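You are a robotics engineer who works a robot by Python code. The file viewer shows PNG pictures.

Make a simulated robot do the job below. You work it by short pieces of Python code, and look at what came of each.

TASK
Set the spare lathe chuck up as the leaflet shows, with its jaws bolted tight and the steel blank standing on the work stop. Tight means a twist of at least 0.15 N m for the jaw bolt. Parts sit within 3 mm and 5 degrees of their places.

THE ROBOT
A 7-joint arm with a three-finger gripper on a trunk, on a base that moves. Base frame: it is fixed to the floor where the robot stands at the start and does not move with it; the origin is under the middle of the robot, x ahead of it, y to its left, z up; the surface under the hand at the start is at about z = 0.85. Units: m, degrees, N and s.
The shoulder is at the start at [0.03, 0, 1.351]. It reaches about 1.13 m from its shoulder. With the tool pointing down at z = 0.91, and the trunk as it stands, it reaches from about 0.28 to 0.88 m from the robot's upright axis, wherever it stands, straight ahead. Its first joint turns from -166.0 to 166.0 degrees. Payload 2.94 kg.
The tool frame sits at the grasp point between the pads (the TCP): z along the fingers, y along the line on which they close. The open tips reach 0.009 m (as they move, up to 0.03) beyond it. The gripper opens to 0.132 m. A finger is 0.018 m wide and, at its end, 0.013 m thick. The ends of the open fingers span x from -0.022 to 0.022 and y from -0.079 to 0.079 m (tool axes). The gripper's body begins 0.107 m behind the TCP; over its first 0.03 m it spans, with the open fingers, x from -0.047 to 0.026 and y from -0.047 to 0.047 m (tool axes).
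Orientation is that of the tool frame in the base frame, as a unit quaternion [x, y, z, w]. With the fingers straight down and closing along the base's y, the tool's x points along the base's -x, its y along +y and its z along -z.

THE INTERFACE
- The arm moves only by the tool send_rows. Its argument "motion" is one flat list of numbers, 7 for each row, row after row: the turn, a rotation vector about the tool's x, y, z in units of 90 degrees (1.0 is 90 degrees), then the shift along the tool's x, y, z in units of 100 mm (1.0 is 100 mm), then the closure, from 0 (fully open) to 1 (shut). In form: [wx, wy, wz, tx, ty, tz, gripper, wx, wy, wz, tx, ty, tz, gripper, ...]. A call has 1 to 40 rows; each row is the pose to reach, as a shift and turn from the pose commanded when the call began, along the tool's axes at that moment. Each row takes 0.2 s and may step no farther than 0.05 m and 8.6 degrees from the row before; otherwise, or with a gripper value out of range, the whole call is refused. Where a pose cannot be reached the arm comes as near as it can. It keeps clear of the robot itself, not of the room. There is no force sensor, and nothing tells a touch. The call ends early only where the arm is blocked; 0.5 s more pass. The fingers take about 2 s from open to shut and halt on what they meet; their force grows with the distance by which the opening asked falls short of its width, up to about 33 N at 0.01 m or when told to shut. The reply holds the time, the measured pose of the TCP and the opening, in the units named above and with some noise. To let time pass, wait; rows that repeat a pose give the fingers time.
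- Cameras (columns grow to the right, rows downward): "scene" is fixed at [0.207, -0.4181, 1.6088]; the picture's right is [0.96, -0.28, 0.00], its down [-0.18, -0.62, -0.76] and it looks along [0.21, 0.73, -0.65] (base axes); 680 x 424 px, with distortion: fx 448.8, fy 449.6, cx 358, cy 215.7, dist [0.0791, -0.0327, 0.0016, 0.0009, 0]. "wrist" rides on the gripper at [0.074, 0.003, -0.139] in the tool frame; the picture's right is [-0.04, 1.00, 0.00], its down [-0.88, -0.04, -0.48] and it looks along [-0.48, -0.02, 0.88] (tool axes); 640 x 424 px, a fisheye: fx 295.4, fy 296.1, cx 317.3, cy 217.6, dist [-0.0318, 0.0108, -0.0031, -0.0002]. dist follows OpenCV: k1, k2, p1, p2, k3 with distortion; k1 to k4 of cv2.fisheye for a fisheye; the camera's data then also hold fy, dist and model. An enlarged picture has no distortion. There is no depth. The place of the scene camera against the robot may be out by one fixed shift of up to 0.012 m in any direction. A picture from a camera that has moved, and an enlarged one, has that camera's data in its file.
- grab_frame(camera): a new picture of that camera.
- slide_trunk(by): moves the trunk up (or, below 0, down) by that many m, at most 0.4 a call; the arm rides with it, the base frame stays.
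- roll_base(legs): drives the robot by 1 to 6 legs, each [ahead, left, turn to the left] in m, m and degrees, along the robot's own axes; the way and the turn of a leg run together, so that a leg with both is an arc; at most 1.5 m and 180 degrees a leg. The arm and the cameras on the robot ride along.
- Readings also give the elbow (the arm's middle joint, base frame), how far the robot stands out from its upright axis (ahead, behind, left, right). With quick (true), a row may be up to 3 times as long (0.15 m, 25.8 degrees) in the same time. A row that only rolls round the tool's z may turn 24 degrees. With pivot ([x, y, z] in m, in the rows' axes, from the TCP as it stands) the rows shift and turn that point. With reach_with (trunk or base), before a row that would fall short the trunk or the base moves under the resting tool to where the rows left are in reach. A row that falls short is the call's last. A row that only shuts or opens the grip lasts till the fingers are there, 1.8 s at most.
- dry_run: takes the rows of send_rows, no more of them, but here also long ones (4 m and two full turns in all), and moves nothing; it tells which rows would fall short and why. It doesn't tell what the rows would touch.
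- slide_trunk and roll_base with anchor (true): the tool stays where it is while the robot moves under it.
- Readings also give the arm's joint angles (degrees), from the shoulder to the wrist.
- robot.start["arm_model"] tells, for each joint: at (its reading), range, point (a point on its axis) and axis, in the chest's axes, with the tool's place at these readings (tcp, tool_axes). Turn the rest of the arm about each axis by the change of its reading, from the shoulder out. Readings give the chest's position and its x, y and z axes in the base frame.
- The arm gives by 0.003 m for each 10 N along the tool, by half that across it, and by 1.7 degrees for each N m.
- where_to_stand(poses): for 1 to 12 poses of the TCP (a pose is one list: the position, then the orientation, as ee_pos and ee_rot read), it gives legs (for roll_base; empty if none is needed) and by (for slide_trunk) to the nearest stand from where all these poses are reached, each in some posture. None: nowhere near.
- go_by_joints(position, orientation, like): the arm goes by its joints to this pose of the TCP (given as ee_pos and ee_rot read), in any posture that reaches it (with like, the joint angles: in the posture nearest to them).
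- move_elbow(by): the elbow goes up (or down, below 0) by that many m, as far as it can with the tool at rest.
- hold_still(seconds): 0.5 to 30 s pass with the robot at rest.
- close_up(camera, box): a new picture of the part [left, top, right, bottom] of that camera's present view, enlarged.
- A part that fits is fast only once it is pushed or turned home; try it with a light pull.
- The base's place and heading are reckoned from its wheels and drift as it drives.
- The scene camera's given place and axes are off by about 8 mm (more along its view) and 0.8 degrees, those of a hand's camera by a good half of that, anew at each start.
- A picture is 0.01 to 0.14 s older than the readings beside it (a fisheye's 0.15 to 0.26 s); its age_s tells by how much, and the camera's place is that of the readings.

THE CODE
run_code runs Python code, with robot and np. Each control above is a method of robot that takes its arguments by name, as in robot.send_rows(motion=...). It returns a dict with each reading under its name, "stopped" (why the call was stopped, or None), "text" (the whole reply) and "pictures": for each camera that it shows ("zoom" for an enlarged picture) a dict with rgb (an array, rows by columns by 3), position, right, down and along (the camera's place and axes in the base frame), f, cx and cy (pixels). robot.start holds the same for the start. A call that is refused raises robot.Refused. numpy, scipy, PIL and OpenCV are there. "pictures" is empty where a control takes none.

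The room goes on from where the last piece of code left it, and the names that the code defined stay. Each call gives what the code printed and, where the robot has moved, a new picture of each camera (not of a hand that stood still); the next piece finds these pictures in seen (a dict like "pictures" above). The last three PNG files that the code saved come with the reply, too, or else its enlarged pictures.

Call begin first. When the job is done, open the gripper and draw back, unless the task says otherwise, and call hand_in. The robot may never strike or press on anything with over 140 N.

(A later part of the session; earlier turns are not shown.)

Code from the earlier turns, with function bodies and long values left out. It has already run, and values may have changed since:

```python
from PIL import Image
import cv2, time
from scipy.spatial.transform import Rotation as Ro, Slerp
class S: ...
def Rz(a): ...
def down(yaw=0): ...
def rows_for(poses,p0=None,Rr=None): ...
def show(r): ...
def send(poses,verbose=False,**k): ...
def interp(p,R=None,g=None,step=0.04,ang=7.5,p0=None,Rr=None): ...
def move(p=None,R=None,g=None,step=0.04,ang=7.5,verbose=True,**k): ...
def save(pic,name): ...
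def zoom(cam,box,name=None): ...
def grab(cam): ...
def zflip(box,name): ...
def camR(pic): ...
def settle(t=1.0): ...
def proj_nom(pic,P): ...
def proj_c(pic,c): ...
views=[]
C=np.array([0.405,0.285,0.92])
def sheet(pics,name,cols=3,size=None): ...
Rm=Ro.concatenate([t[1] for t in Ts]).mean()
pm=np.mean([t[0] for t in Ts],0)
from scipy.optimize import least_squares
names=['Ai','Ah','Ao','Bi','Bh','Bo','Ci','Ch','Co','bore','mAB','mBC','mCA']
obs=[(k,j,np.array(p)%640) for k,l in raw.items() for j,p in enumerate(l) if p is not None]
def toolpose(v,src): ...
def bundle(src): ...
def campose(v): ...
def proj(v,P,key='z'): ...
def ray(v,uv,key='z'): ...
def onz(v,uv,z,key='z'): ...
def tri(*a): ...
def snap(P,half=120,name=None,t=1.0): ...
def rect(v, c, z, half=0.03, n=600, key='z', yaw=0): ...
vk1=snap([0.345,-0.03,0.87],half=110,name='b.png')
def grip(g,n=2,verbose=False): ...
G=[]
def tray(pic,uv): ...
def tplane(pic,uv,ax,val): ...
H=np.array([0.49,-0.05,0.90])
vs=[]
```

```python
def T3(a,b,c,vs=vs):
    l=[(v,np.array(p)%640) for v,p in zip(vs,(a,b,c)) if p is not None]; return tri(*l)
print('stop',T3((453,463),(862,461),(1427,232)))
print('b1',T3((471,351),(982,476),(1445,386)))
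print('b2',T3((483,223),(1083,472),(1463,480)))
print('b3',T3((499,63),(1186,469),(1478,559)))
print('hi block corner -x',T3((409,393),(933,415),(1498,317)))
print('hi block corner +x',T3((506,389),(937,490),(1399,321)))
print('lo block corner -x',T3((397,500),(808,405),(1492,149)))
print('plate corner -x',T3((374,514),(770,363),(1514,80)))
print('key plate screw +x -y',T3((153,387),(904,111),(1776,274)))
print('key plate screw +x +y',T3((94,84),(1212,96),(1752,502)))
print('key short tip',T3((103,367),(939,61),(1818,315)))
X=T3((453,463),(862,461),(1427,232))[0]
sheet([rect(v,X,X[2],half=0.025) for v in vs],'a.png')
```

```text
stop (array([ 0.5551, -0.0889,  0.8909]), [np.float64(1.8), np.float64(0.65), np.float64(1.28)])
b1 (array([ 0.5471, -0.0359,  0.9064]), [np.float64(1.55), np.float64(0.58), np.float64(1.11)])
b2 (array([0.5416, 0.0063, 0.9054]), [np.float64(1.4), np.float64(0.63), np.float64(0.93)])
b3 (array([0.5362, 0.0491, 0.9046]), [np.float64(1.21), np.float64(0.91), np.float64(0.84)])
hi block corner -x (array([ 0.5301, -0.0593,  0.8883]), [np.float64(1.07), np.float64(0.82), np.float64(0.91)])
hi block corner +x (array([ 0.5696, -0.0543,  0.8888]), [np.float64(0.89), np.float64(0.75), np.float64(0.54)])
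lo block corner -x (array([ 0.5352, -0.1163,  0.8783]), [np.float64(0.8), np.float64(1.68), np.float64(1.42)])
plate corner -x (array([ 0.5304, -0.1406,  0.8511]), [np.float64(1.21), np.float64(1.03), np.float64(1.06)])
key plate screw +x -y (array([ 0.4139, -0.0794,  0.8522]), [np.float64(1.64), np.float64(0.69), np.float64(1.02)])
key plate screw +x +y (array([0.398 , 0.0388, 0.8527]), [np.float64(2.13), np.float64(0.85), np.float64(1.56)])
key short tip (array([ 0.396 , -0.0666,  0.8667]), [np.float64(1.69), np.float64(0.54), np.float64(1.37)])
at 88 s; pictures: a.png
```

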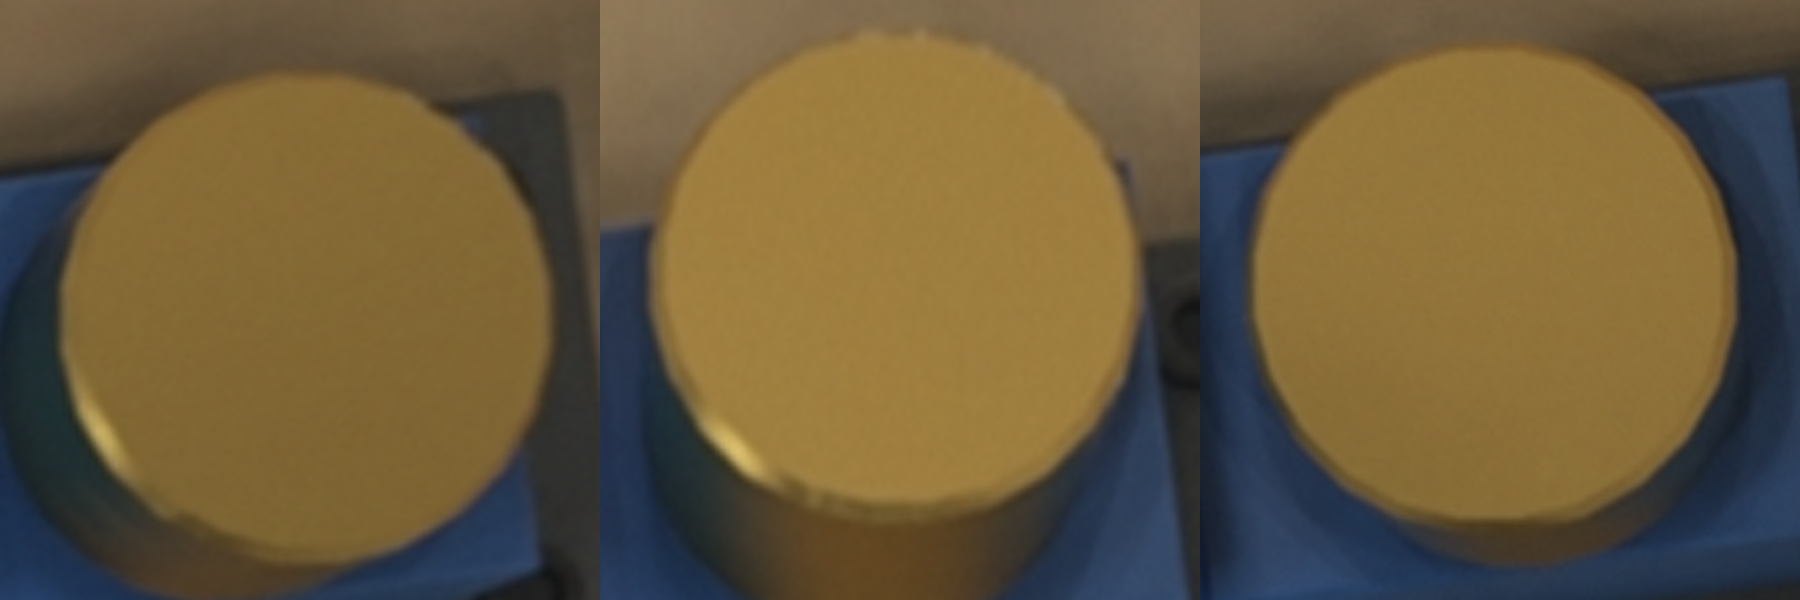

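```python
for i,v in enumerate(views):
    p,R=v['cmd']; pe,Re=toolpose(v,'ee'); pc,Rc=toolpose(v,'cam')
    print(i,p,'ee',(1000*(pe-p)).round(1),(Re*R.inv()).as_rotvec(degrees=True).round(2),'cam',(1000*(pc-p)).round(1),(Rc*R.inv()).as_rotvec(degrees=True).round(2),v['r']['chest position'],v['r']['chest axes'][2][:2])
print(S.last['text'])
```

```text
0 [0.42 0.29 1.06] ee [-1.   1.7  2.9] [-0.34  0.    0.11] cam [-0.7  1.9  2.7] [-0.21 -0.15  0.06] [0.0043, 0.0036, 1.3502] [0.0036, 0.0033]
1 [0.395  0.3023 1.02  ] ee [-0.6 -1.   1.8] [-0.06 -0.1  -0.16] cam [-0.7 -0.6  1.5] [-0.19 -0.12 -0.13] [0.0042, 0.0038, 1.3502] [0.0035, 0.0034]
2 [0.415  0.3023 1.02  ] ee [ 0.3 -0.9  1.6] [-0.21  0.14 -0.25] cam [-0.6 -0.7  1.2] [-0.12  0.12 -0.17] [0.005, 0.0047, 1.3507] [0.0037, 0.0034]
3 [0.385 0.285 1.01 ] ee [-0.5 -1.   2.8] [-0.23 -0.   -0.  ] cam [-0.  -1.1  2.1] [-0.25  0.04 -0.02] [0.0047, 0.0049, 1.3498] [0.0035, 0.0033]
4 [0.395  0.2677 1.02  ] ee [-0.7 -0.6  0.9] [-0.06  0.1  -0.41] cam [-0.   0.4  2.7] [ 0.03  0.06 -0.41] [0.0047, 0.0046, 1.3498] [0.0035, 0.0031]
5 [0.415  0.2677 1.02  ] ee [-0.1 -1.5  2.2] [-0.02 -0.26 -0.16] cam [-1.5 -0.   0.3] [-0.03 -0.23 -0.17] [0.005, 0.0046, 1.3498] [0.0037, 0.0031]
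6 [0.425 0.285 1.02 ] ee [-1.1 -0.4  1.2] [-0.11  0.11 -0.46] cam [-1.5 -0.4  1.7] [-0.12  0.04 -0.29] [0.0048, 0.0046, 1.3501] [0.0038, 0.0033]
7 [0.385  0.3226 1.0234] ee [-0.6 -0.4  1.6] [-0.15 -0.11  0.02] cam [-1.   0.4  2.6] [-0.13 -0.17 -0.04] [0.0047, 0.0058, 1.3498] [0.0034, 0.0042]
8 [0.385  0.2474 1.0234] ee [ 0.1 -0.7  1.3] [ 0.04 -0.11 -0.02] cam [-1.7  0.3  2.7] [-0.15 -0.15  0.03] [0.0046, 0.0033, 1.3493] [0.003, 0.0022]
9 [0.435 0.285 1.01 ] ee [-0.4 -0.3  2.5] [-0.04 -0.1  -0.22] cam [-2.  -0.1  2.3] [ 0.05  0.02 -0.24] [0.0061, 0.004, 1.3542] [0.0044, 0.0032]
10 [0.345 0.285 1.01 ] ee [-0.7 -0.3  2.2] [-0.1   0.07 -0.13] cam [-0.6 -0.4  1.8] [ 0.01  0.16 -0.18] [0.0024, 0.0037, 1.3567] [0.0025, 0.003]
11 [0.385 0.345 1.04 ] ee [-0.6 -0.9  2.6] [-0.   -0.11  0.  ] cam [-1.4 -1.2  2.5] [-0.03 -0.12 -0.06] [0.0046, 0.0052, 1.3738] [0.0032, 0.0035]
12 [0.385 0.215 1.04 ] ee [-2.4  0.5  2.5] [ 0.   -0.11  0.  ] cam [-2.1 -0.8  2.8] [-0.06 -0.11 -0.07] [0.0045, 0.0034, 1.3736] [0.0031, 0.0025]
13 [ 0.47 -0.04  1.03] ee [-1.2 -1.7  1.6] [ 0.   -0.11  0.  ] cam [-2.  -1.4  1.6] [-0.01 -0.21 -0.21] [0.0057, 0.0009, 1.3686] [0.0038, 0.0007]
14 [ 0.345 -0.03   1.   ] ee [0.9 0.7 1. ] [ 0.   -0.11  0.  ] cam [-0.4 -0.8  1.5] [-0.04  0.02 -0.08] [0.0042, 0.0018, 1.3675] [0.003, 0.0007]
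15 [ 0.49 -0.06  0.97] ee [-0.9 -0.4  2.6] [ 0.18 -0.31 -0.35] cam [-0.3 -0.1  1.8] [ 0.09 -0.35 -0.36] [0.006, 0.0014, 1.3659] [0.0043, 0.0005]
16 [ 0.47 -0.05  0.97] ee [0.1 0.2 1.6] [-0.35  0.09 -0.23] cam [-1.7 -0.1  1.8] [-0.22  0.1  -0.34] [0.0064, 0.0007, 1.3599] [0.0041, 0.0006]
17 [ 0.49 -0.05  0.97] ee [-0.9 -0.3  1.7] [ 0.24  0.1  -0.35] cam [-2.1  0.7  1.7] [ 0.23  0.16 -0.32] [0.0066, 0.0006, 1.3599] [0.0043, 0.0005]
clock: 87.5
ee_pos: [0.4891, -0.0503, 0.9717]
ee_rot: [0.747, -0.665, -0.002, -0.001]
grip_width: 0.1321
joint angles: [6.5, 11.6, 59.4, 88.0, 0.8, 20.9, -103.9]
elbow: [0.2945, -0.0301, 1.6141]
trunk travel left (down, up): [-0.425, 0.115]
robot x, y, heading: [0.0051, 0.0011, -0.3]
stands out: [0.577, 0.27, 0.299, 0.27]
chest position: [0.0066, 0.0006, 1.3599]
chest axes: [[1.0, 0.0, -0.0043], [0.0, 1.0, -0.0005], [0.0043, 0.0005, 1.0]]
at 88 s; pictures: none, as the robot has not moved
```

```python
hobs={'stop':((453,463),(862,461),(1427,232),(227,485)),'b1':((471,351),(982,476),(1445,386),(331,485)),'b2':((483,223),(1083,472),(1463,480),(420,472)),'b3':((499,63),(1186,469),(1478,559),(510,459)),
'hc1':((409,393),(933,415),(1498,317),(282,436)),'hc2':((506,389),(937,490),(1399,321),(297,505)),'pc':((374,514),(770,363),(1514,80),(139,412)),'k1':((153,387),(904,111),(1776,274),(229,175)),'k2':((94,84),(1212,96),(1752,502),(494,125))}
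names2=names+list(hobs)
obs2=list(obs)
for j,(n,l) in enumerate(hobs.items()):
    for k,p in zip([15,16,17,13],l): obs2.append((k,13+j,np.array(p)%640))
obs2+= [(14,names2.index('k1'),np.array((221,506))),(14,names2.index('k2'),np.array((479,468)))]
def mixpose(v,wp,wr):
    p,R=v['cmd']; pe,Re=toolpose(v,'ee'); pc,Rc=toolpose(v,'cam')
    dp=wp[0]*(pe-p)+wp[1]*(pc-p); dr=wr[0]*(Re*R.inv()).as_rotvec()+wr[1]*(Rc*R.inv()).as_rotvec()
    return p+dp,Ro.from_rotvec(dr)*R
def bundle2(wp,wr,verbose=False):
    ks=sorted({o[0] for o in obs2}); TP={k:mixpose(views[k],wp,wr) for k in ks}
    D={k:([j for kk,j,_ in obs2 if kk==k],np.array([u for kk,j,u in obs2 if kk==k])) for k in ks}
    def res(x):
        dp=x[:3]; dR=Ro.from_rotvec(x[3:6]); X=x[6:].reshape(-1,3); out=[]
        for k in ks:
            p,R=TP[k]; Rc=R*Rm*dR; pc=p+R.apply(pm+dp); js,uv=D[k]
            out.append((proj_c(views[k]['z'],Rc.inv().apply(X[js]-pc))-uv).ravel())
        return np.concatenate(out)
    x0=np.r_[np.zeros(6),np.tile(C,13),np.tile([0.5,-0.03,0.88],len(hobs))]
    s=least_squares(res,x0,x_scale=0.001)
    print(wp,wr,'rms %.2f'%np.sqrt(np.mean(s.fun**2)),'dp',s.x[:3],'dR',np.degrees(s.x[3:6]).round(2))
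    if verbose:
        f=s.fun.reshape(-1,2); kk=np.concatenate([[k]*len(D[k][0]) for k in ks]); print(np.array([f[kk==k].mean(0) for k in ks]).T.round(1))
    return s
for wp in [(0,0),(.25,.25),(.5,.5),(1,0)]:
    for wr in [(0,0),(.25,.25),(.5,.5),(0,1)]:
        bundle2(wp,wr)
```

```text
(0, 0) (0, 0) rms 1.01 dp [-0.0024  0.0008 -0.0007] dR [-0.34 -0.5  -0.48]
(0, 0) (0.25, 0.25) rms 0.88 dp [-0.0025  0.0006 -0.0009] dR [-0.28 -0.45 -0.57]
(0, 0) (0.5, 0.5) rms 0.83 dp [-0.0027  0.0005 -0.0011] dR [-0.23 -0.41 -0.66]
(0, 0) (0, 1) rms 0.83 dp [-0.0027  0.0004 -0.0012] dR [-0.2  -0.37 -0.69]
(0.25, 0.25) (0, 0) rms 0.97 dp [-0.0022  0.0006  0.0007] dR [-0.52 -0.49 -0.32]
(0.25, 0.25) (0.25, 0.25) rms 0.85 dp [-0.0023  0.0005  0.0005] dR [-0.46 -0.44 -0.41]
(0.25, 0.25) (0.5, 0.5) rms 0.82 dp [-0.0025  0.0003  0.0003] dR [-0.4  -0.39 -0.51]
(0.25, 0.25) (0, 1) rms 0.83 dp [-0.0025  0.0002  0.0002] dR [-0.38 -0.36 -0.53]
(0.5, 0.5) (0, 0) rms 1.13 dp [-0.002   0.0004  0.0021] dR [-0.7  -0.47 -0.17]
(0.5, 0.5) (0.25, 0.25) rms 1.05 dp [-0.0021  0.0002  0.0019] dR [-0.64 -0.42 -0.26]
(0.5, 0.5) (0.5, 0.5) rms 1.03 dp [-0.0023  0.0001  0.0016] dR [-0.59 -0.38 -0.35]
(0.5, 0.5) (0, 1) rms 1.05 dp [-0.0023 -0.      0.0015] dR [-0.56 -0.34 -0.38]
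(1, 0) (0, 0) rms 1.34 dp [-0.0027  0.0012  0.0039] dR [-0.64 -0.72  0.13]
(1, 0) (0.25, 0.25) rms 1.25 dp [-0.0028  0.001   0.0037] dR [-0.58 -0.67  0.04]
(1, 0) (0.5, 0.5) rms 1.22 dp [-0.003   0.0009  0.0034] dR [-0.52 -0.62 -0.06]
(1, 0) (0, 1) rms 1.23 dp [-0.003   0.0007  0.0033] dR [-0.5  -0.58 -0.08]
at 88 s; pictures: none, as the robot has not moved
```

```python
sb=bundle2((0,0),(.5,.5),True); pmc=pm+sb.x[:3]; Rmc=Rm*Ro.from_rotvec(sb.x[3:6]); F=dict(zip(names2,sb.x[6:].reshape(-1,3)))
for k,v in F.items(): print(k,v, np.hypot(*(v-F['bore'])[:2]).round(4), np.degrees(np.arctan2(*(v-F['bore'])[1::-1])).round(2))
def campose(v):
    if 'r' in v: p,R=mixpose(v,(0,0),(.5,.5))
    else: p,R=v['cmd']
    return p+R.apply(pmc),R*Rmc
print('open',tplane(G[0][3],(441,163),0,0.022),tplane(G[0][3],(203,194),0,0.009))
for i,a,b in [(1,(550,160),(85,238)),(2,(480,152),(152,229)),(3,(412,154),(216,224)),(4,(363,157),(265,224)),(5,(308,163),None)]:
    print(G[i][1],tplane(G[i][4],a,0,0.022), tplane(G[i][4],b,0,0.009) if b else None)
X=F['stop']
print('lo',T3((397,500),None,(1492,149)),T3(None,(808,405),(1492,149)))
sheet([rect(v,X,X[2],half=0.03) for v in vs]+[rect(v,F['b2'],F['b2'][2],half=0.015) for v in vs],'a.png')
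```

```text
(0, 0) (0.5, 0.5) rms 0.83 dp [-0.0027  0.0005 -0.0011] dR [-0.23 -0.41 -0.66]
[[-0.6  0.2 -0.5 -0.  -0.1 -0.3  0.6  0.6 -1.6  0.2 -0.3  0.2 -1.1 -0.3  1.6  0.8  0.9]
 [ 0.   0.1  0.   0.6  0.6 -1.  -0.3 -0.1  0.2 -0.1  0.1 -0.5  0.7 -0.1  0.3 -1.1  0.6]]
Ai [0.4404 0.2871 0.9531] 0.0436 7.01
Ah [0.466  0.2904 0.9424] 0.0695 7.21
Ao [0.4854 0.2928 0.9531] 0.089 7.14
Bi [0.371  0.3162 0.9538] 0.0433 127.1
Bh [0.3549 0.3372 0.9421] 0.0697 127.23
Bo [0.3436 0.3524 0.9539] 0.0886 127.14
Ci [0.3806 0.2417 0.9531] 0.0433 -112.42
Ch [0.3702 0.2176 0.9423] 0.0695 -112.76
Co [0.3629 0.1996 0.9528] 0.0889 -112.58
bore [0.3971 0.2817 0.9317] 0.0 0.0
mAB [0.4265 0.3513 0.933 ] 0.0756 67.08
mBC [0.3221 0.272  0.9327] 0.0756 -172.64
mCA [0.443  0.2213 0.9332] 0.0759 -52.78
stop [ 0.5552 -0.0893  0.8901] 0.4033 -66.93
b1 [ 0.5473 -0.0362  0.9059] 0.3516 -64.71
b2 [0.542  0.0062 0.905 ] 0.3113 -62.25
b3 [0.537 0.049 0.904] 0.2715 -58.98
hc1 [ 0.5301 -0.0595  0.8875] 0.3662 -68.7
hc2 [ 0.5697 -0.0546  0.8879] 0.378 -62.83
pc [ 0.53   -0.1409  0.85  ] 0.4431 -72.54
k1 [ 0.414  -0.0786  0.8521] 0.3608 -87.32
k2 [0.3986 0.0399 0.8523] 0.2418 -89.63
open [0.022  0.0704 0.0098] [ 0.009  -0.0661  0.0049]
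0.0921 [0.022  0.0463 0.0217] [ 0.009  -0.0462  0.0214]
0.0661 [0.022  0.034  0.0286] [ 0.009  -0.0332  0.0254]
0.0399 [0.022  0.0204 0.0287] [ 0.009  -0.0201  0.0272]
0.0198 [0.022  0.0105 0.0277] [ 0.009  -0.0099  0.0263]
0.0001 [ 0.022  -0.0005  0.0248] None
lo (array([ 0.5348, -0.1176,  0.8757]), [np.float64(0.42), np.float64(0.42)]) (array([ 0.5345, -0.1166,  0.8794]), [np.float64(1.31), np.float64(1.31)])
at 88 s; pictures: a.png
```

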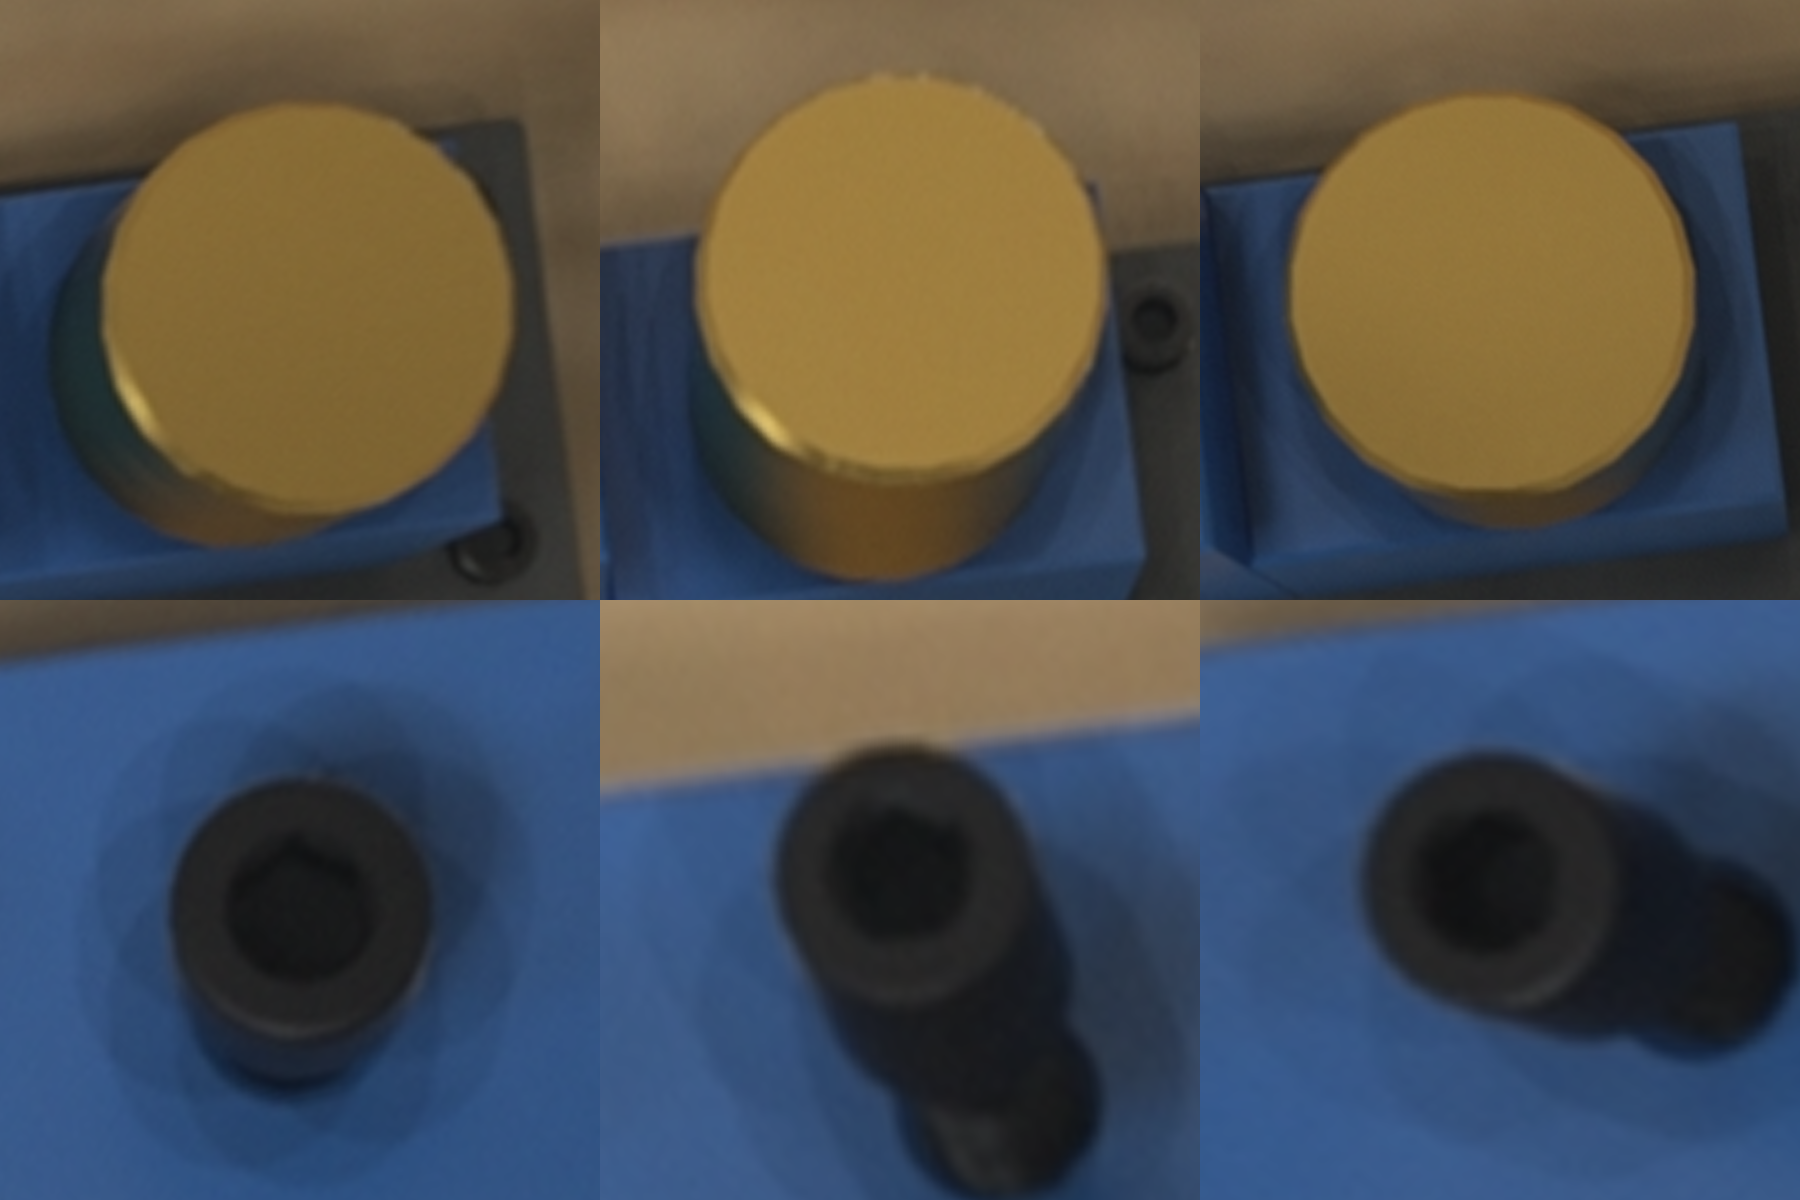

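```python
def gw(w): return float(np.clip(1-w/0.1321,0,1))
def bil(img,uv):
    uv=uv.astype(np.float32); return cv2.remap(img,uv[...,0],uv[...,1],cv2.INTER_LINEAR)
def circ_edges(v,c,z,r,dr=0.002,sign=0,angs=None,chan=None,key='z',sm=1.0):
    img=v[key]['rgb'].astype(np.float32); img=img.mean(2) if chan is None else img@np.array(chan,np.float32)
    img=cv2.GaussianBlur(img,(0,0),sm)
    angs=np.arange(0,360,5) if angs is None else np.array(angs); a=np.radians(angs)
    rr=np.linspace(r-dr,r+dr,81)
    P=np.stack([c[0]+np.outer(np.cos(a),rr),c[1]+np.outer(np.sin(a),rr),np.full((len(a),81),z)],-1)
    uv=proj(v,P.reshape(-1,3),key).reshape(len(a),81,2); pr=bil(img,uv)
    g=np.gradient(pr,axis=1); g=np.abs(g) if sign==0 else g*sign
    g=cv2.blur(g,(5,1)); i=g[:,2:-2].argmax(1)+2
    return P[np.arange(len(a)),i],uv[np.arange(len(a)),i],g.max(1)
def circfit(v,c,z,r,fixr=False,**k):
    for it in range(2):
        P,uv,w=circ_edges(v,c,z,r,**k)
        f=lambda x:(np.hypot(P[:,0]-x[0],P[:,1]-x[1])-(r if fixr else x[2]))*1000
        s=least_squares(f,[c[0],c[1],r],loss='cauchy',f_scale=0.15,x_scale=0.001); c=s.x[:2]
        if not fixr: r=s.x[2]
    return np.array([c[0],c[1],z]),r,np.median(np.abs(s.fun))
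def tri_pts(l):
    return tri(*[(v,proj(v,P)[0]) for v,P in l])
res=[circfit(v,F['stop'],0.893,0.0195,sign=-1,chan=[0.6,0.6,-0.6]) for v in vs]; print(res)
X,e=tri_pts([(v,r[0]) for v,r in zip(vs,res)]); print(X,e)
move([X[0],X[1],0.95],down(97),g=gw(0.062))
v=snap(X,half=75,name='a.png'); r_=circfit(v,X,X[2],0.0195,sign=-1,chan=[0.6,0.6,-0.6]); print(r_)
Image.fromarray(rect(v,X,X[2],half=0.04,yaw=97)).save('b.png')
```

```text
[(array([ 0.5533, -0.0887,  0.893 ]), np.float64(0.020289195071691368), np.float64(0.08729000045213688)), (array([ 0.5548, -0.089 ,  0.893 ]), np.float64(0.02013517263761125), np.float64(0.1850195709843256)), (array([ 0.5546, -0.0889,  0.893 ]), np.float64(0.020107643309069743), np.float64(0.10992471495709956))]
[ 0.554  -0.0889  0.8934] [np.float64(0.83), np.float64(0.35), np.float64(0.49)]
t 89.6 pos [0.5513, -0.0889, 0.9523] rot [0.748, -0.664, -0.001, -0.001] w 0.0613 stop None J [9.9, 21.4, 55.6, 77.5, 0.3, 25.2, -107.0]
(array([ 0.5534, -0.0878,  0.8934]), np.float64(0.02016114514892192), np.float64(0.06274385054500821))
at 91 s; pictures: scene, wrist, a.png, b.png
```

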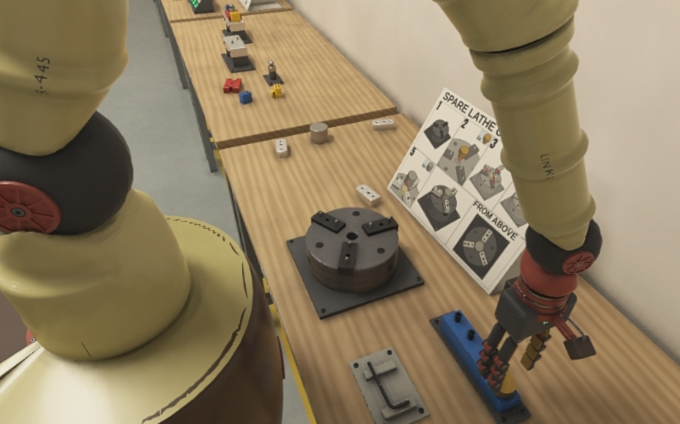

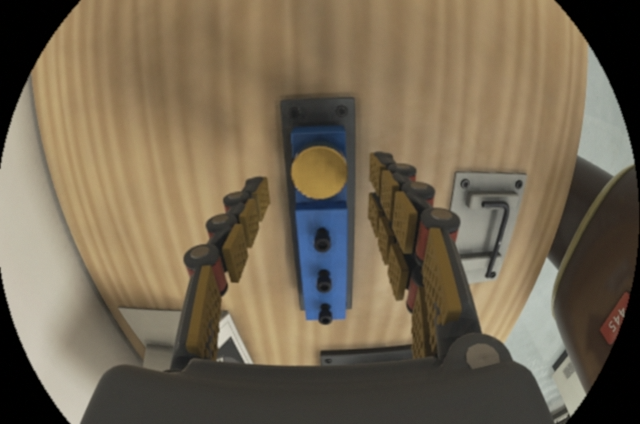

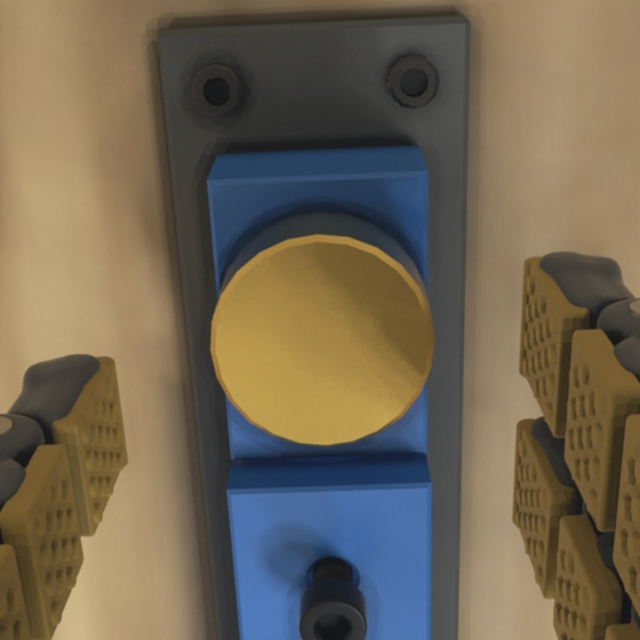

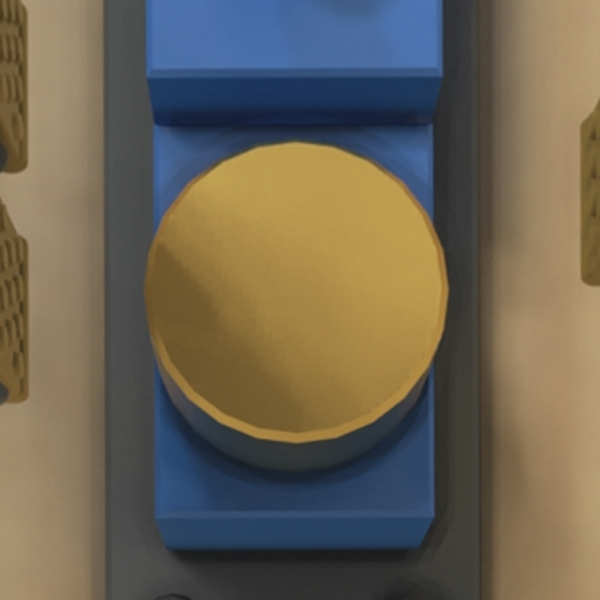

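```python
stop0=np.array([0.5538,-0.0885,0.8945])
move([stop0[0],stop0[1],0.9145],step=0.012)
v=snap(stop0,half=75,t=0.6)
r=grip(gw(0.028),4,True); r=settle(0.5); print(r['grip_width'])
v2=snap(stop0,half=75,t=0.5)
move([stop0[0],stop0[1],0.93],step=0.004,verbose=False); move([stop0[0],stop0[1],0.975],step=0.015)
v3=snap(S.p-[0,0,0.02],half=75)
sheet([v['z'],v2['z'],v3['z']],'a.png')
sc=grab('scene'); u,w_=proj_nom(sc,S.p-[0,0,0.03])[0]; zoom('scene',[u-55,w_-35,u+55,w_+35],'b.png');
```

```text
t 91.6 pos [0.5523, -0.0894, 0.9174] rot [0.748, -0.664, -0.001, -0.001] w 0.0613 stop None J [9.9, 25.7, 56.3, 74.9, 0.3, 22.8, -107.0]
t 94.2 pos [0.5523, -0.089, 0.9176] rot [0.748, -0.664, 0.0, 0.0] w 0.0387 stop None J [9.8, 25.7, 56.3, 74.9, 0.2, 22.8, -106.8]
0.0387
t 97.5 pos [0.5527, -0.0895, 0.978] rot [0.748, -0.664, 0.0, 0.0] w 0.0387 stop None J [9.9, 18.9, 54.5, 79.4, 0.2, 27.0, -106.9]
at 99 s; pictures: scene, wrist, a.png, b.png
```

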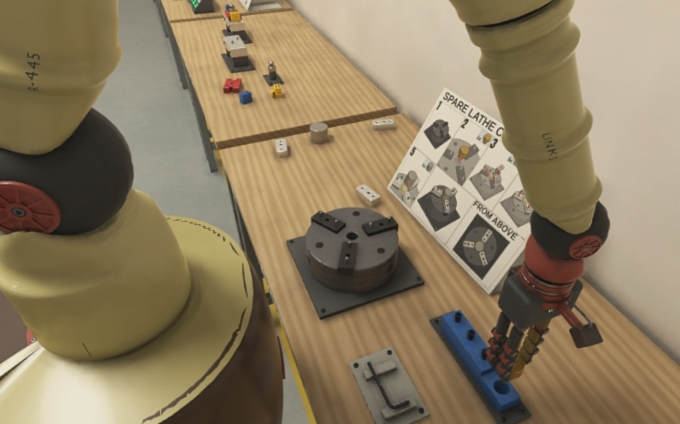

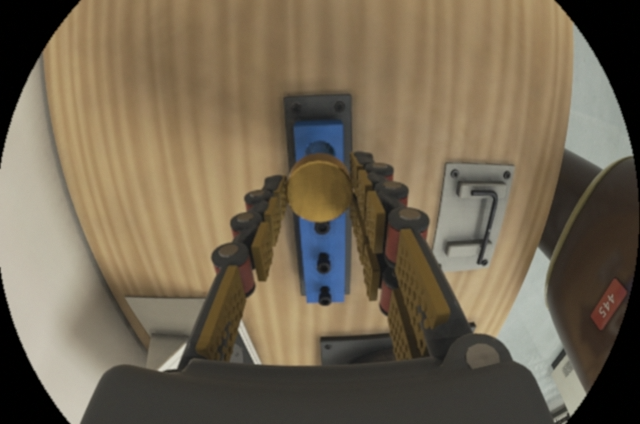

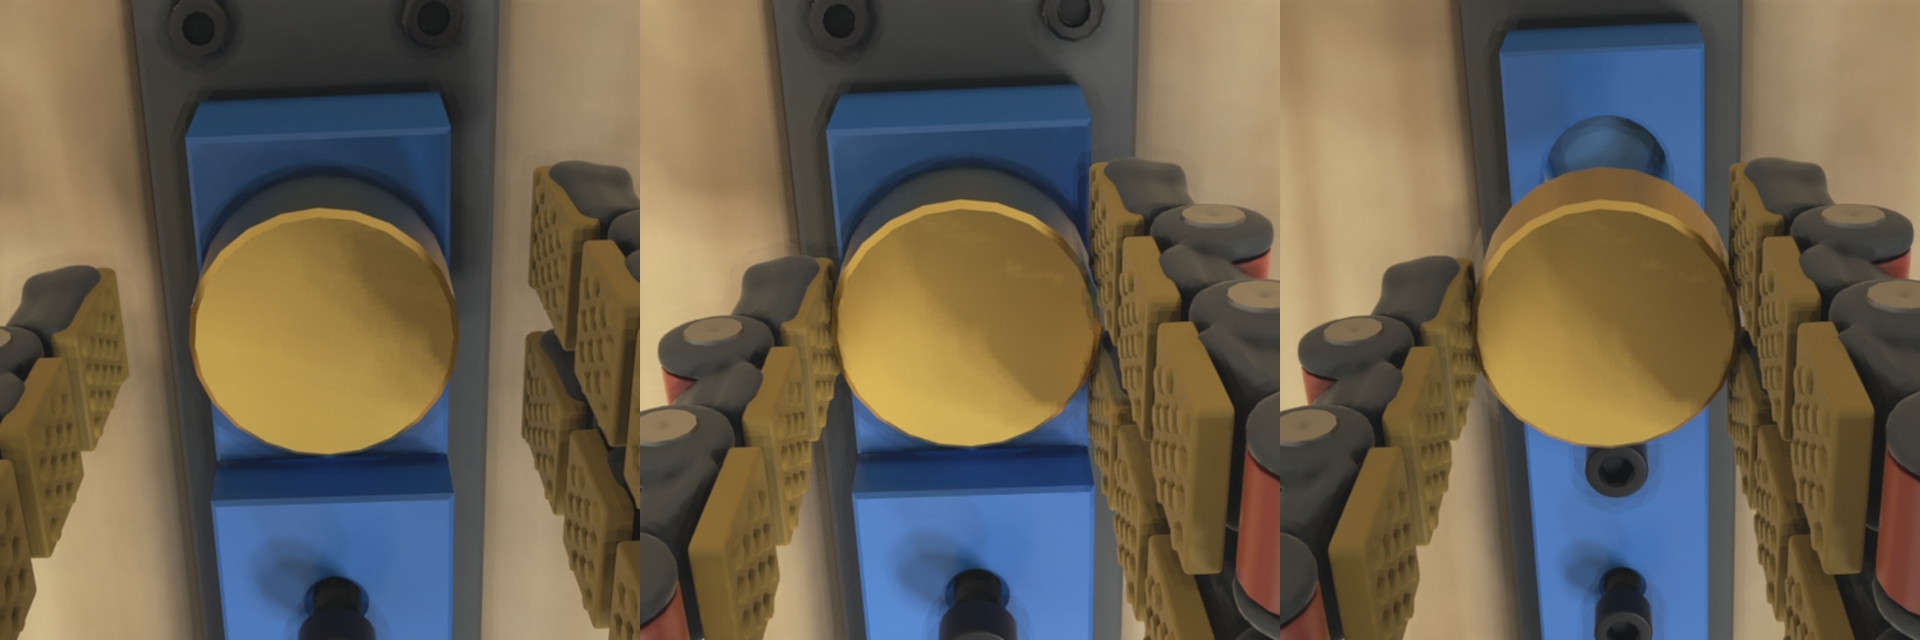

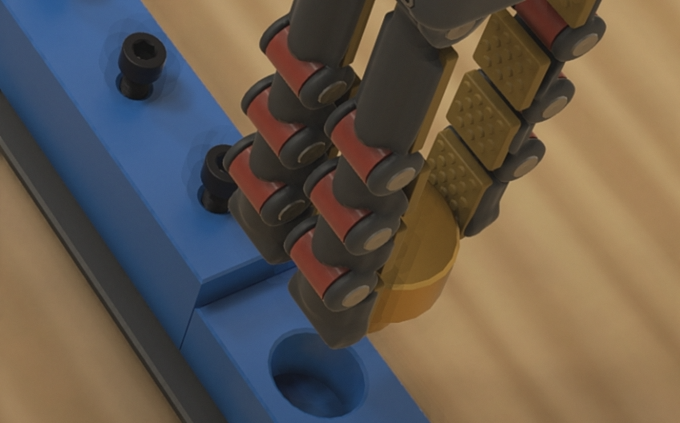

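```python
def totool(v,P):
    p,R=mixpose(v,(0,0),(.5,.5)); return R.inv().apply(P-p)
def circ3(v,c,z,r_true,**k):
    # centre incl. depth from known radius
    X,r,e=circfit(v,c,z,r_true,**k); pc,_=campose(v)
    return pc+(X-pc)*r_true/r,r,e
X,r,e=circ3(v3,S.p,S.p[2]-0.02,0.020,sign=-1,chan=[0.6,0.6,-0.6],angs=list(range(-30+97,31+97,4))+list(range(130,151,4))+list(range(45,66,4)) + list(range(240,320,4)),dr=0.0015)
print(X,r,e,totool(v3,X))
X,r,e=circ3(v,S.p,0.8945,0.020,sign=-1,chan=[0.6,0.6,-0.6]); print(X,r,e,totool(v,X))
CC=np.array([0.3971,0.2817]); A0=7.2
def cp(a,r,z,t=0): 
    a=np.radians(a); return np.array([CC[0]+r*np.cos(a)-t*np.sin(a),CC[1]+r*np.sin(a)+t*np.cos(a),z])
JA={'A':A0,'B':A0+120,'C':A0-120}
move([0.54,-0.08,1.04],verbose=False)
move([CC[0],CC[1],1.04],verbose=False)
move([CC[0],CC[1],1.005],step=0.015)
v4=snap(cp(0,0,0.94),half=130,name='a.png')
def chuckreg(v,use=('mAB','mBC','mCA','Ah','Bh','Ch')):
    out={}
    for n in use:
        P=F[n]
        if n[0]=='m': X,r,e=circfit(v,P,P[2],0.008,sign=1,dr=0.002)
        else: X,r,e=circfit(v,P,P[2],0.0045,sign=1,dr=0.0015)
        out[n]=(X-P)[:2]; print(n,((X-P)[:2]*1000).round(2),round(r*1000,2),round(e,2))
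    return out
chuckreg(v4);
```

```text
[ 0.5533 -0.0887  0.9553] 0.020032946975564122 0.07553271034672904 [0.0002 0.0005 0.0197]
[ 0.5535 -0.0882  0.8951] 0.020068624378010422 0.09993251056841616 [-0.0002  0.0002  0.0194]
t 103.9 pos [0.3969, 0.2816, 1.0069] rot [0.748, -0.664, -0.001, 0.0] w 0.0387 stop None J [-37.4, 7.7, 56.3, 91.8, 0.2, 23.9, -59.6]
mAB [ 0.25 -0.04] 9.14 0.15
mBC [-0.29 -0.16] 8.98 0.07
mCA [ 0.05 -0.21] 8.86 0.09
Ah [-0.03 -0.63] 4.5 0.12
Bh [-0.22 -0.07] 3.15 0.36
Ch [-0.09 -0.52] 5.33 0.04
at 105 s; pictures: scene, wrist, a.png
```

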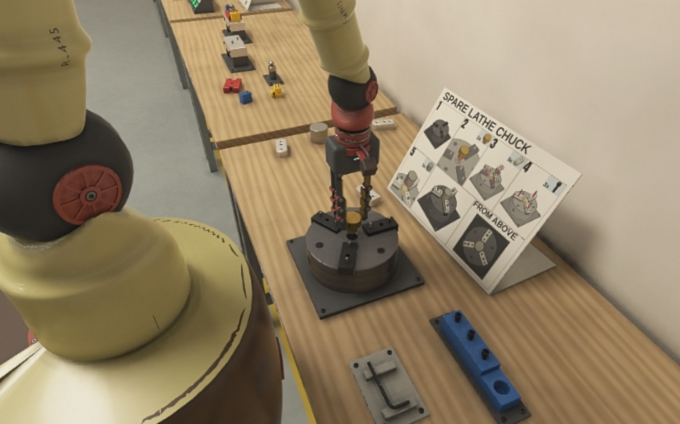

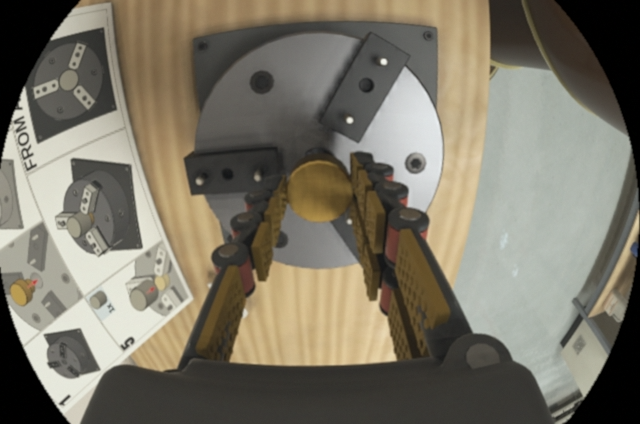

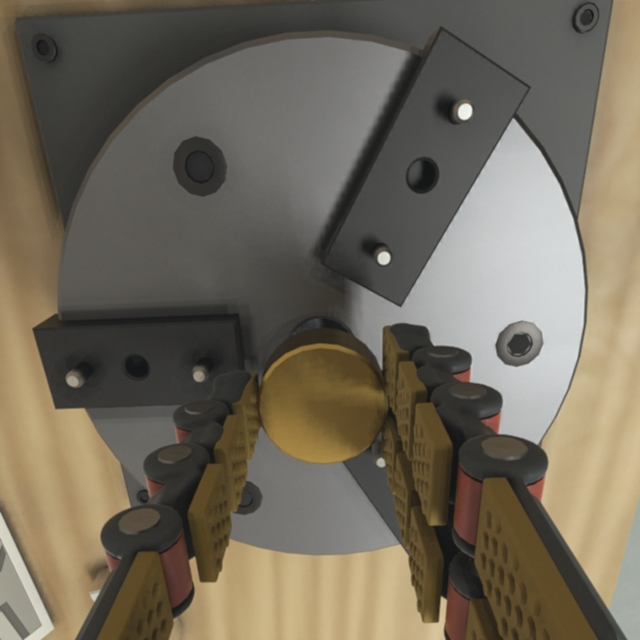

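```python
off=S.R.apply([0.0002,0.0005,0]); tgt=np.array([CC[0]-off[0]-0.0001,CC[1]-off[1]-0.0002])
for z in [0.992,0.984,0.978,0.974]:
    move([tgt[0],tgt[1],z],step=0.003,verbose=False)
    v=snap(S.p-[0,0,0.02],half=90,t=0.5)
    X,r,e=circ3(v,S.p,S.p[2]-0.02,0.020,sign=-1,chan=[0.6,0.6,-0.6],angs=list(range(-30+97,31+97,4))+list(range(130,151,4))+list(range(45,66,4)) + list(range(240,320,4)),dr=0.0015)
    tt=totool(v,X); print(z,v['r']['ee_pos'],tt,r)
    if tt[2]<0.0175: print('slip'); break
save(v['z'],'a.png')
sc=grab('scene'); u,w_=proj_nom(sc,S.p-[0,0,0.03])[0]; zoom('scene',[u-55,w_-35,u+55,w_+35],'b.png');
```

```text
0.992 [0.3966, 0.2824, 0.9927] [0.     0.0008 0.0202] 0.019980825408551985
0.984 [0.3978, 0.2813, 0.9856] [-0.      0.0007  0.0203] 0.019962147643027953
0.978 [0.3964, 0.2822, 0.98] [-0.0001  0.0008  0.0204] 0.019947449811837045
0.974 [0.3974, 0.2829, 0.9767] [-0.0001  0.0008  0.0205] 0.01994326385348628
at 111 s; pictures: scene, wrist, a.png, b.png
```

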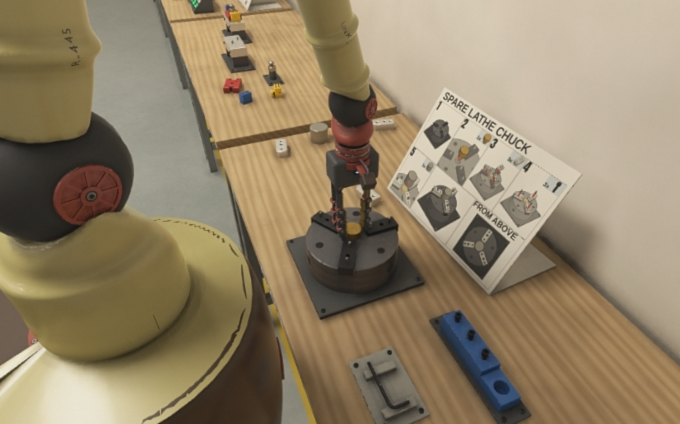

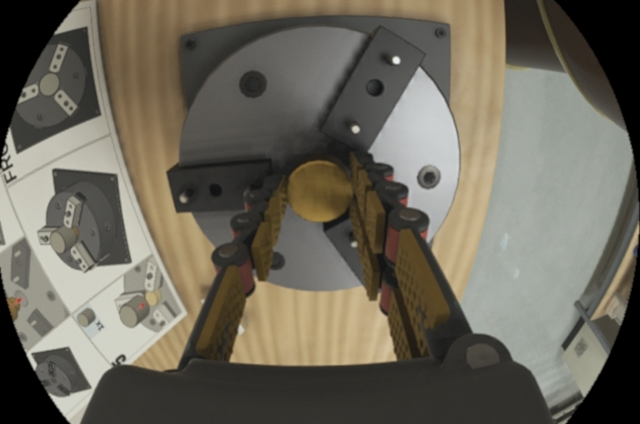

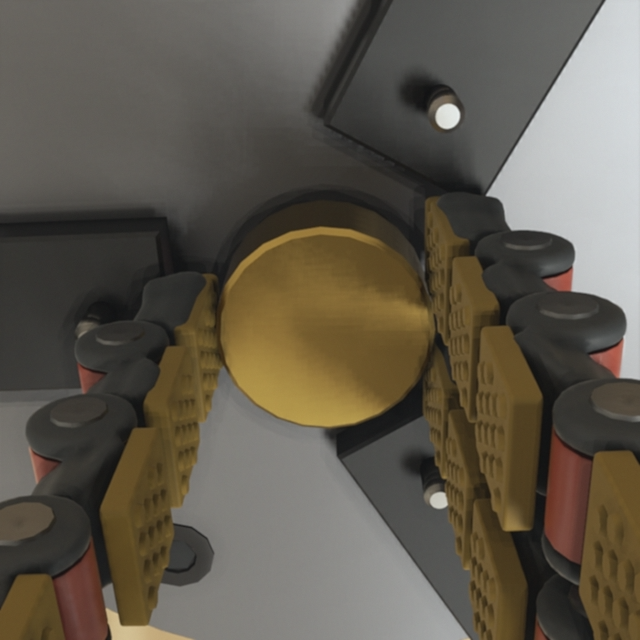

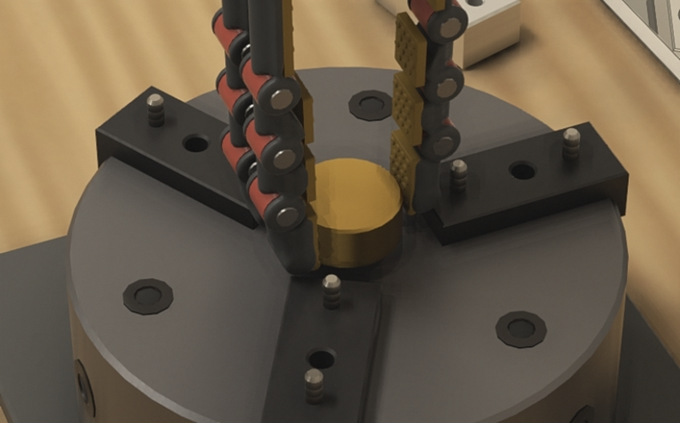

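```python
move([tgt[0],tgt[1],0.973],step=0.003,verbose=False)
grip(gw(0.046),4,True)
move([tgt[0],tgt[1],1.0],step=0.008,verbose=False)
grip(gw(0.09),1)
v=snap(cp(0,0,0.95),half=90,t=0.8,name='a.png')
print(circ3(v,CC,0.95,0.020,sign=-1,chan=[0.6,0.6,-0.6]))
zoom('scene',[300,200,410,270],'b.png');
```

```text
t 113.0 pos [0.398, 0.283, 0.9746] rot [0.748, -0.663, 0.0, 0.001] w 0.0462 stop None J [-37.4, 11.5, 57.6, 89.5, -0.1, 21.3, -59.3]
(array([0.3973, 0.281 , 0.9484]), np.float64(0.019830115227594917), np.float64(0.10555852660132717))
at 116 s; pictures: scene, wrist, a.png, b.png
```

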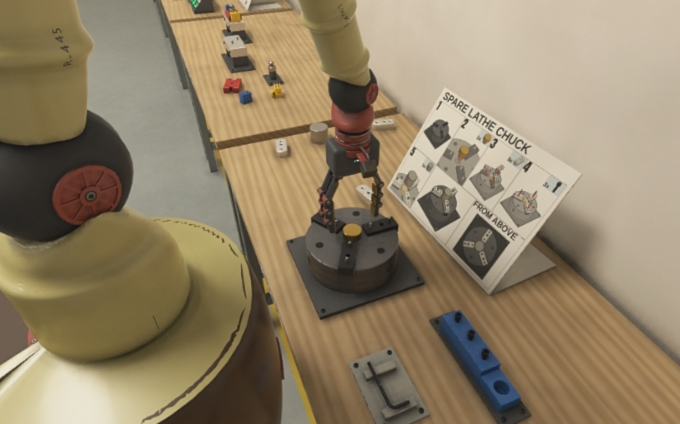

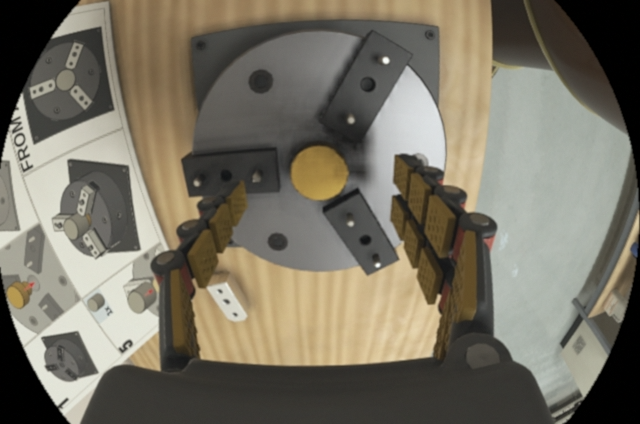

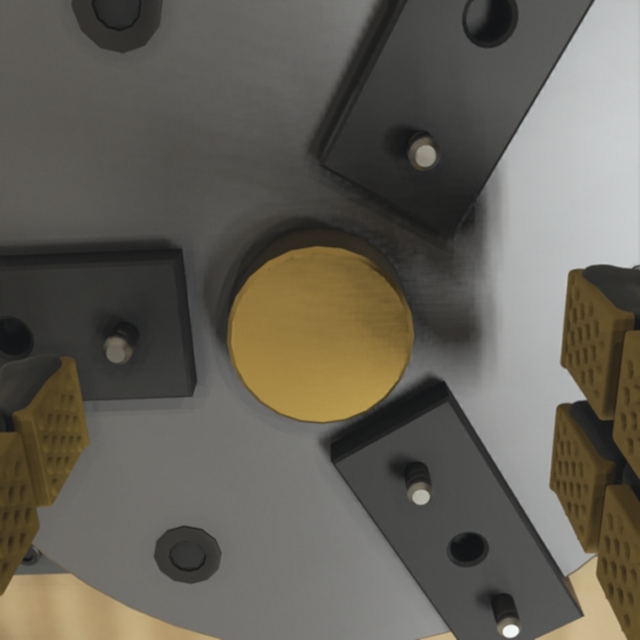

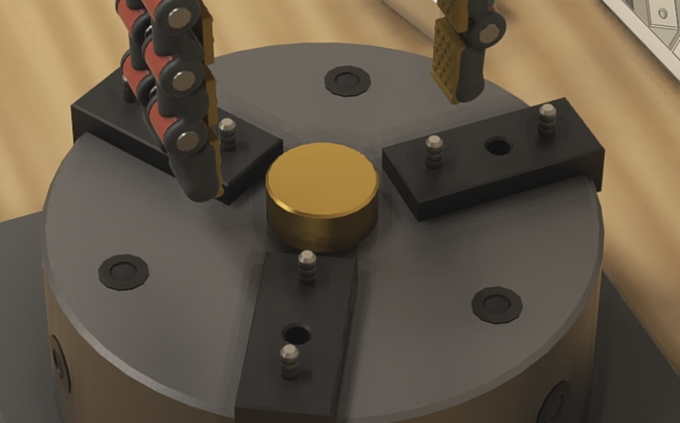

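```python
print(onz(vk1,(0,120),0.848),onz(vk1,(620,0),0.848))
sc=grab('scene')
def sc_onz(uv,z,pic=None):
    pic=sc if pic is None else pic
    if 'dist' in pic:
        K=np.array([[pic['f'],0,pic['cx']],[0,pic['fy'],pic['cy']],[0,0,1]])
        x,y=cv2.undistortPoints(np.array([[uv]],float),K,np.array(pic['dist']))[0,0]
    else: x,y=(uv[0]-pic['cx'])/pic['f'],(uv[1]-pic['cy'])/pic['f']
    d=camR(pic).apply([x,y,1]); return pic['position']+d*(z-pic['position'][2])/d[2]
for n,uv,z in [('j1',(368,192),0.87),('j2',(282,145),0.87),('j3',(383,122),0.87),('blank',(319,127),0.885),('edge',(219,150),0.848),('edge2',(290,330),0.848),('leaf near bottom',(489,295),0.848),('leaf far bottom',(387,188),0.848),('leaf back',(556,265),0.848),('bore',(352,236),0.932)]:
    print(n,sc_onz(uv,z))
move([0.42,0.35,1.10],down(60),g=0,verbose=False)
move([0.42,0.62,1.10],down(60))
v=snap([0.45,0.7,0.86],half=200,name='a.png')
zoom('scene',[140,100,420,424],'b.png');
```

```text
[ 0.257  -0.1441  0.848 ] [0.2304 0.0753 0.848 ]
j1 [0.5039 0.4999 0.87  ]
j2 [0.3189 0.8024 0.87  ]
j3 [0.6658 0.852  0.87  ]
blank [0.4482 0.8532 0.885 ]
edge [0.1294 0.8629 0.848 ]
edge2 [0.228  0.1384 0.848 ]
leaf near bottom [0.6539 0.1076 0.848 ]
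leaf far bottom [0.5694 0.5298 0.848 ]
leaf back [0.8427 0.1451 0.848 ]
bore [0.3978 0.2808 0.932 ]
t 120.2 pos [0.4209, 0.6209, 1.1003] rot [-0.5, 0.866, -0.003, 0.0] w 0.1318 stop None J [-58.0, 37.6, 31.6, 55.1, -0.4, 55.5, -1.8]
at 121 s; pictures: scene, wrist, a.png, b.png
```

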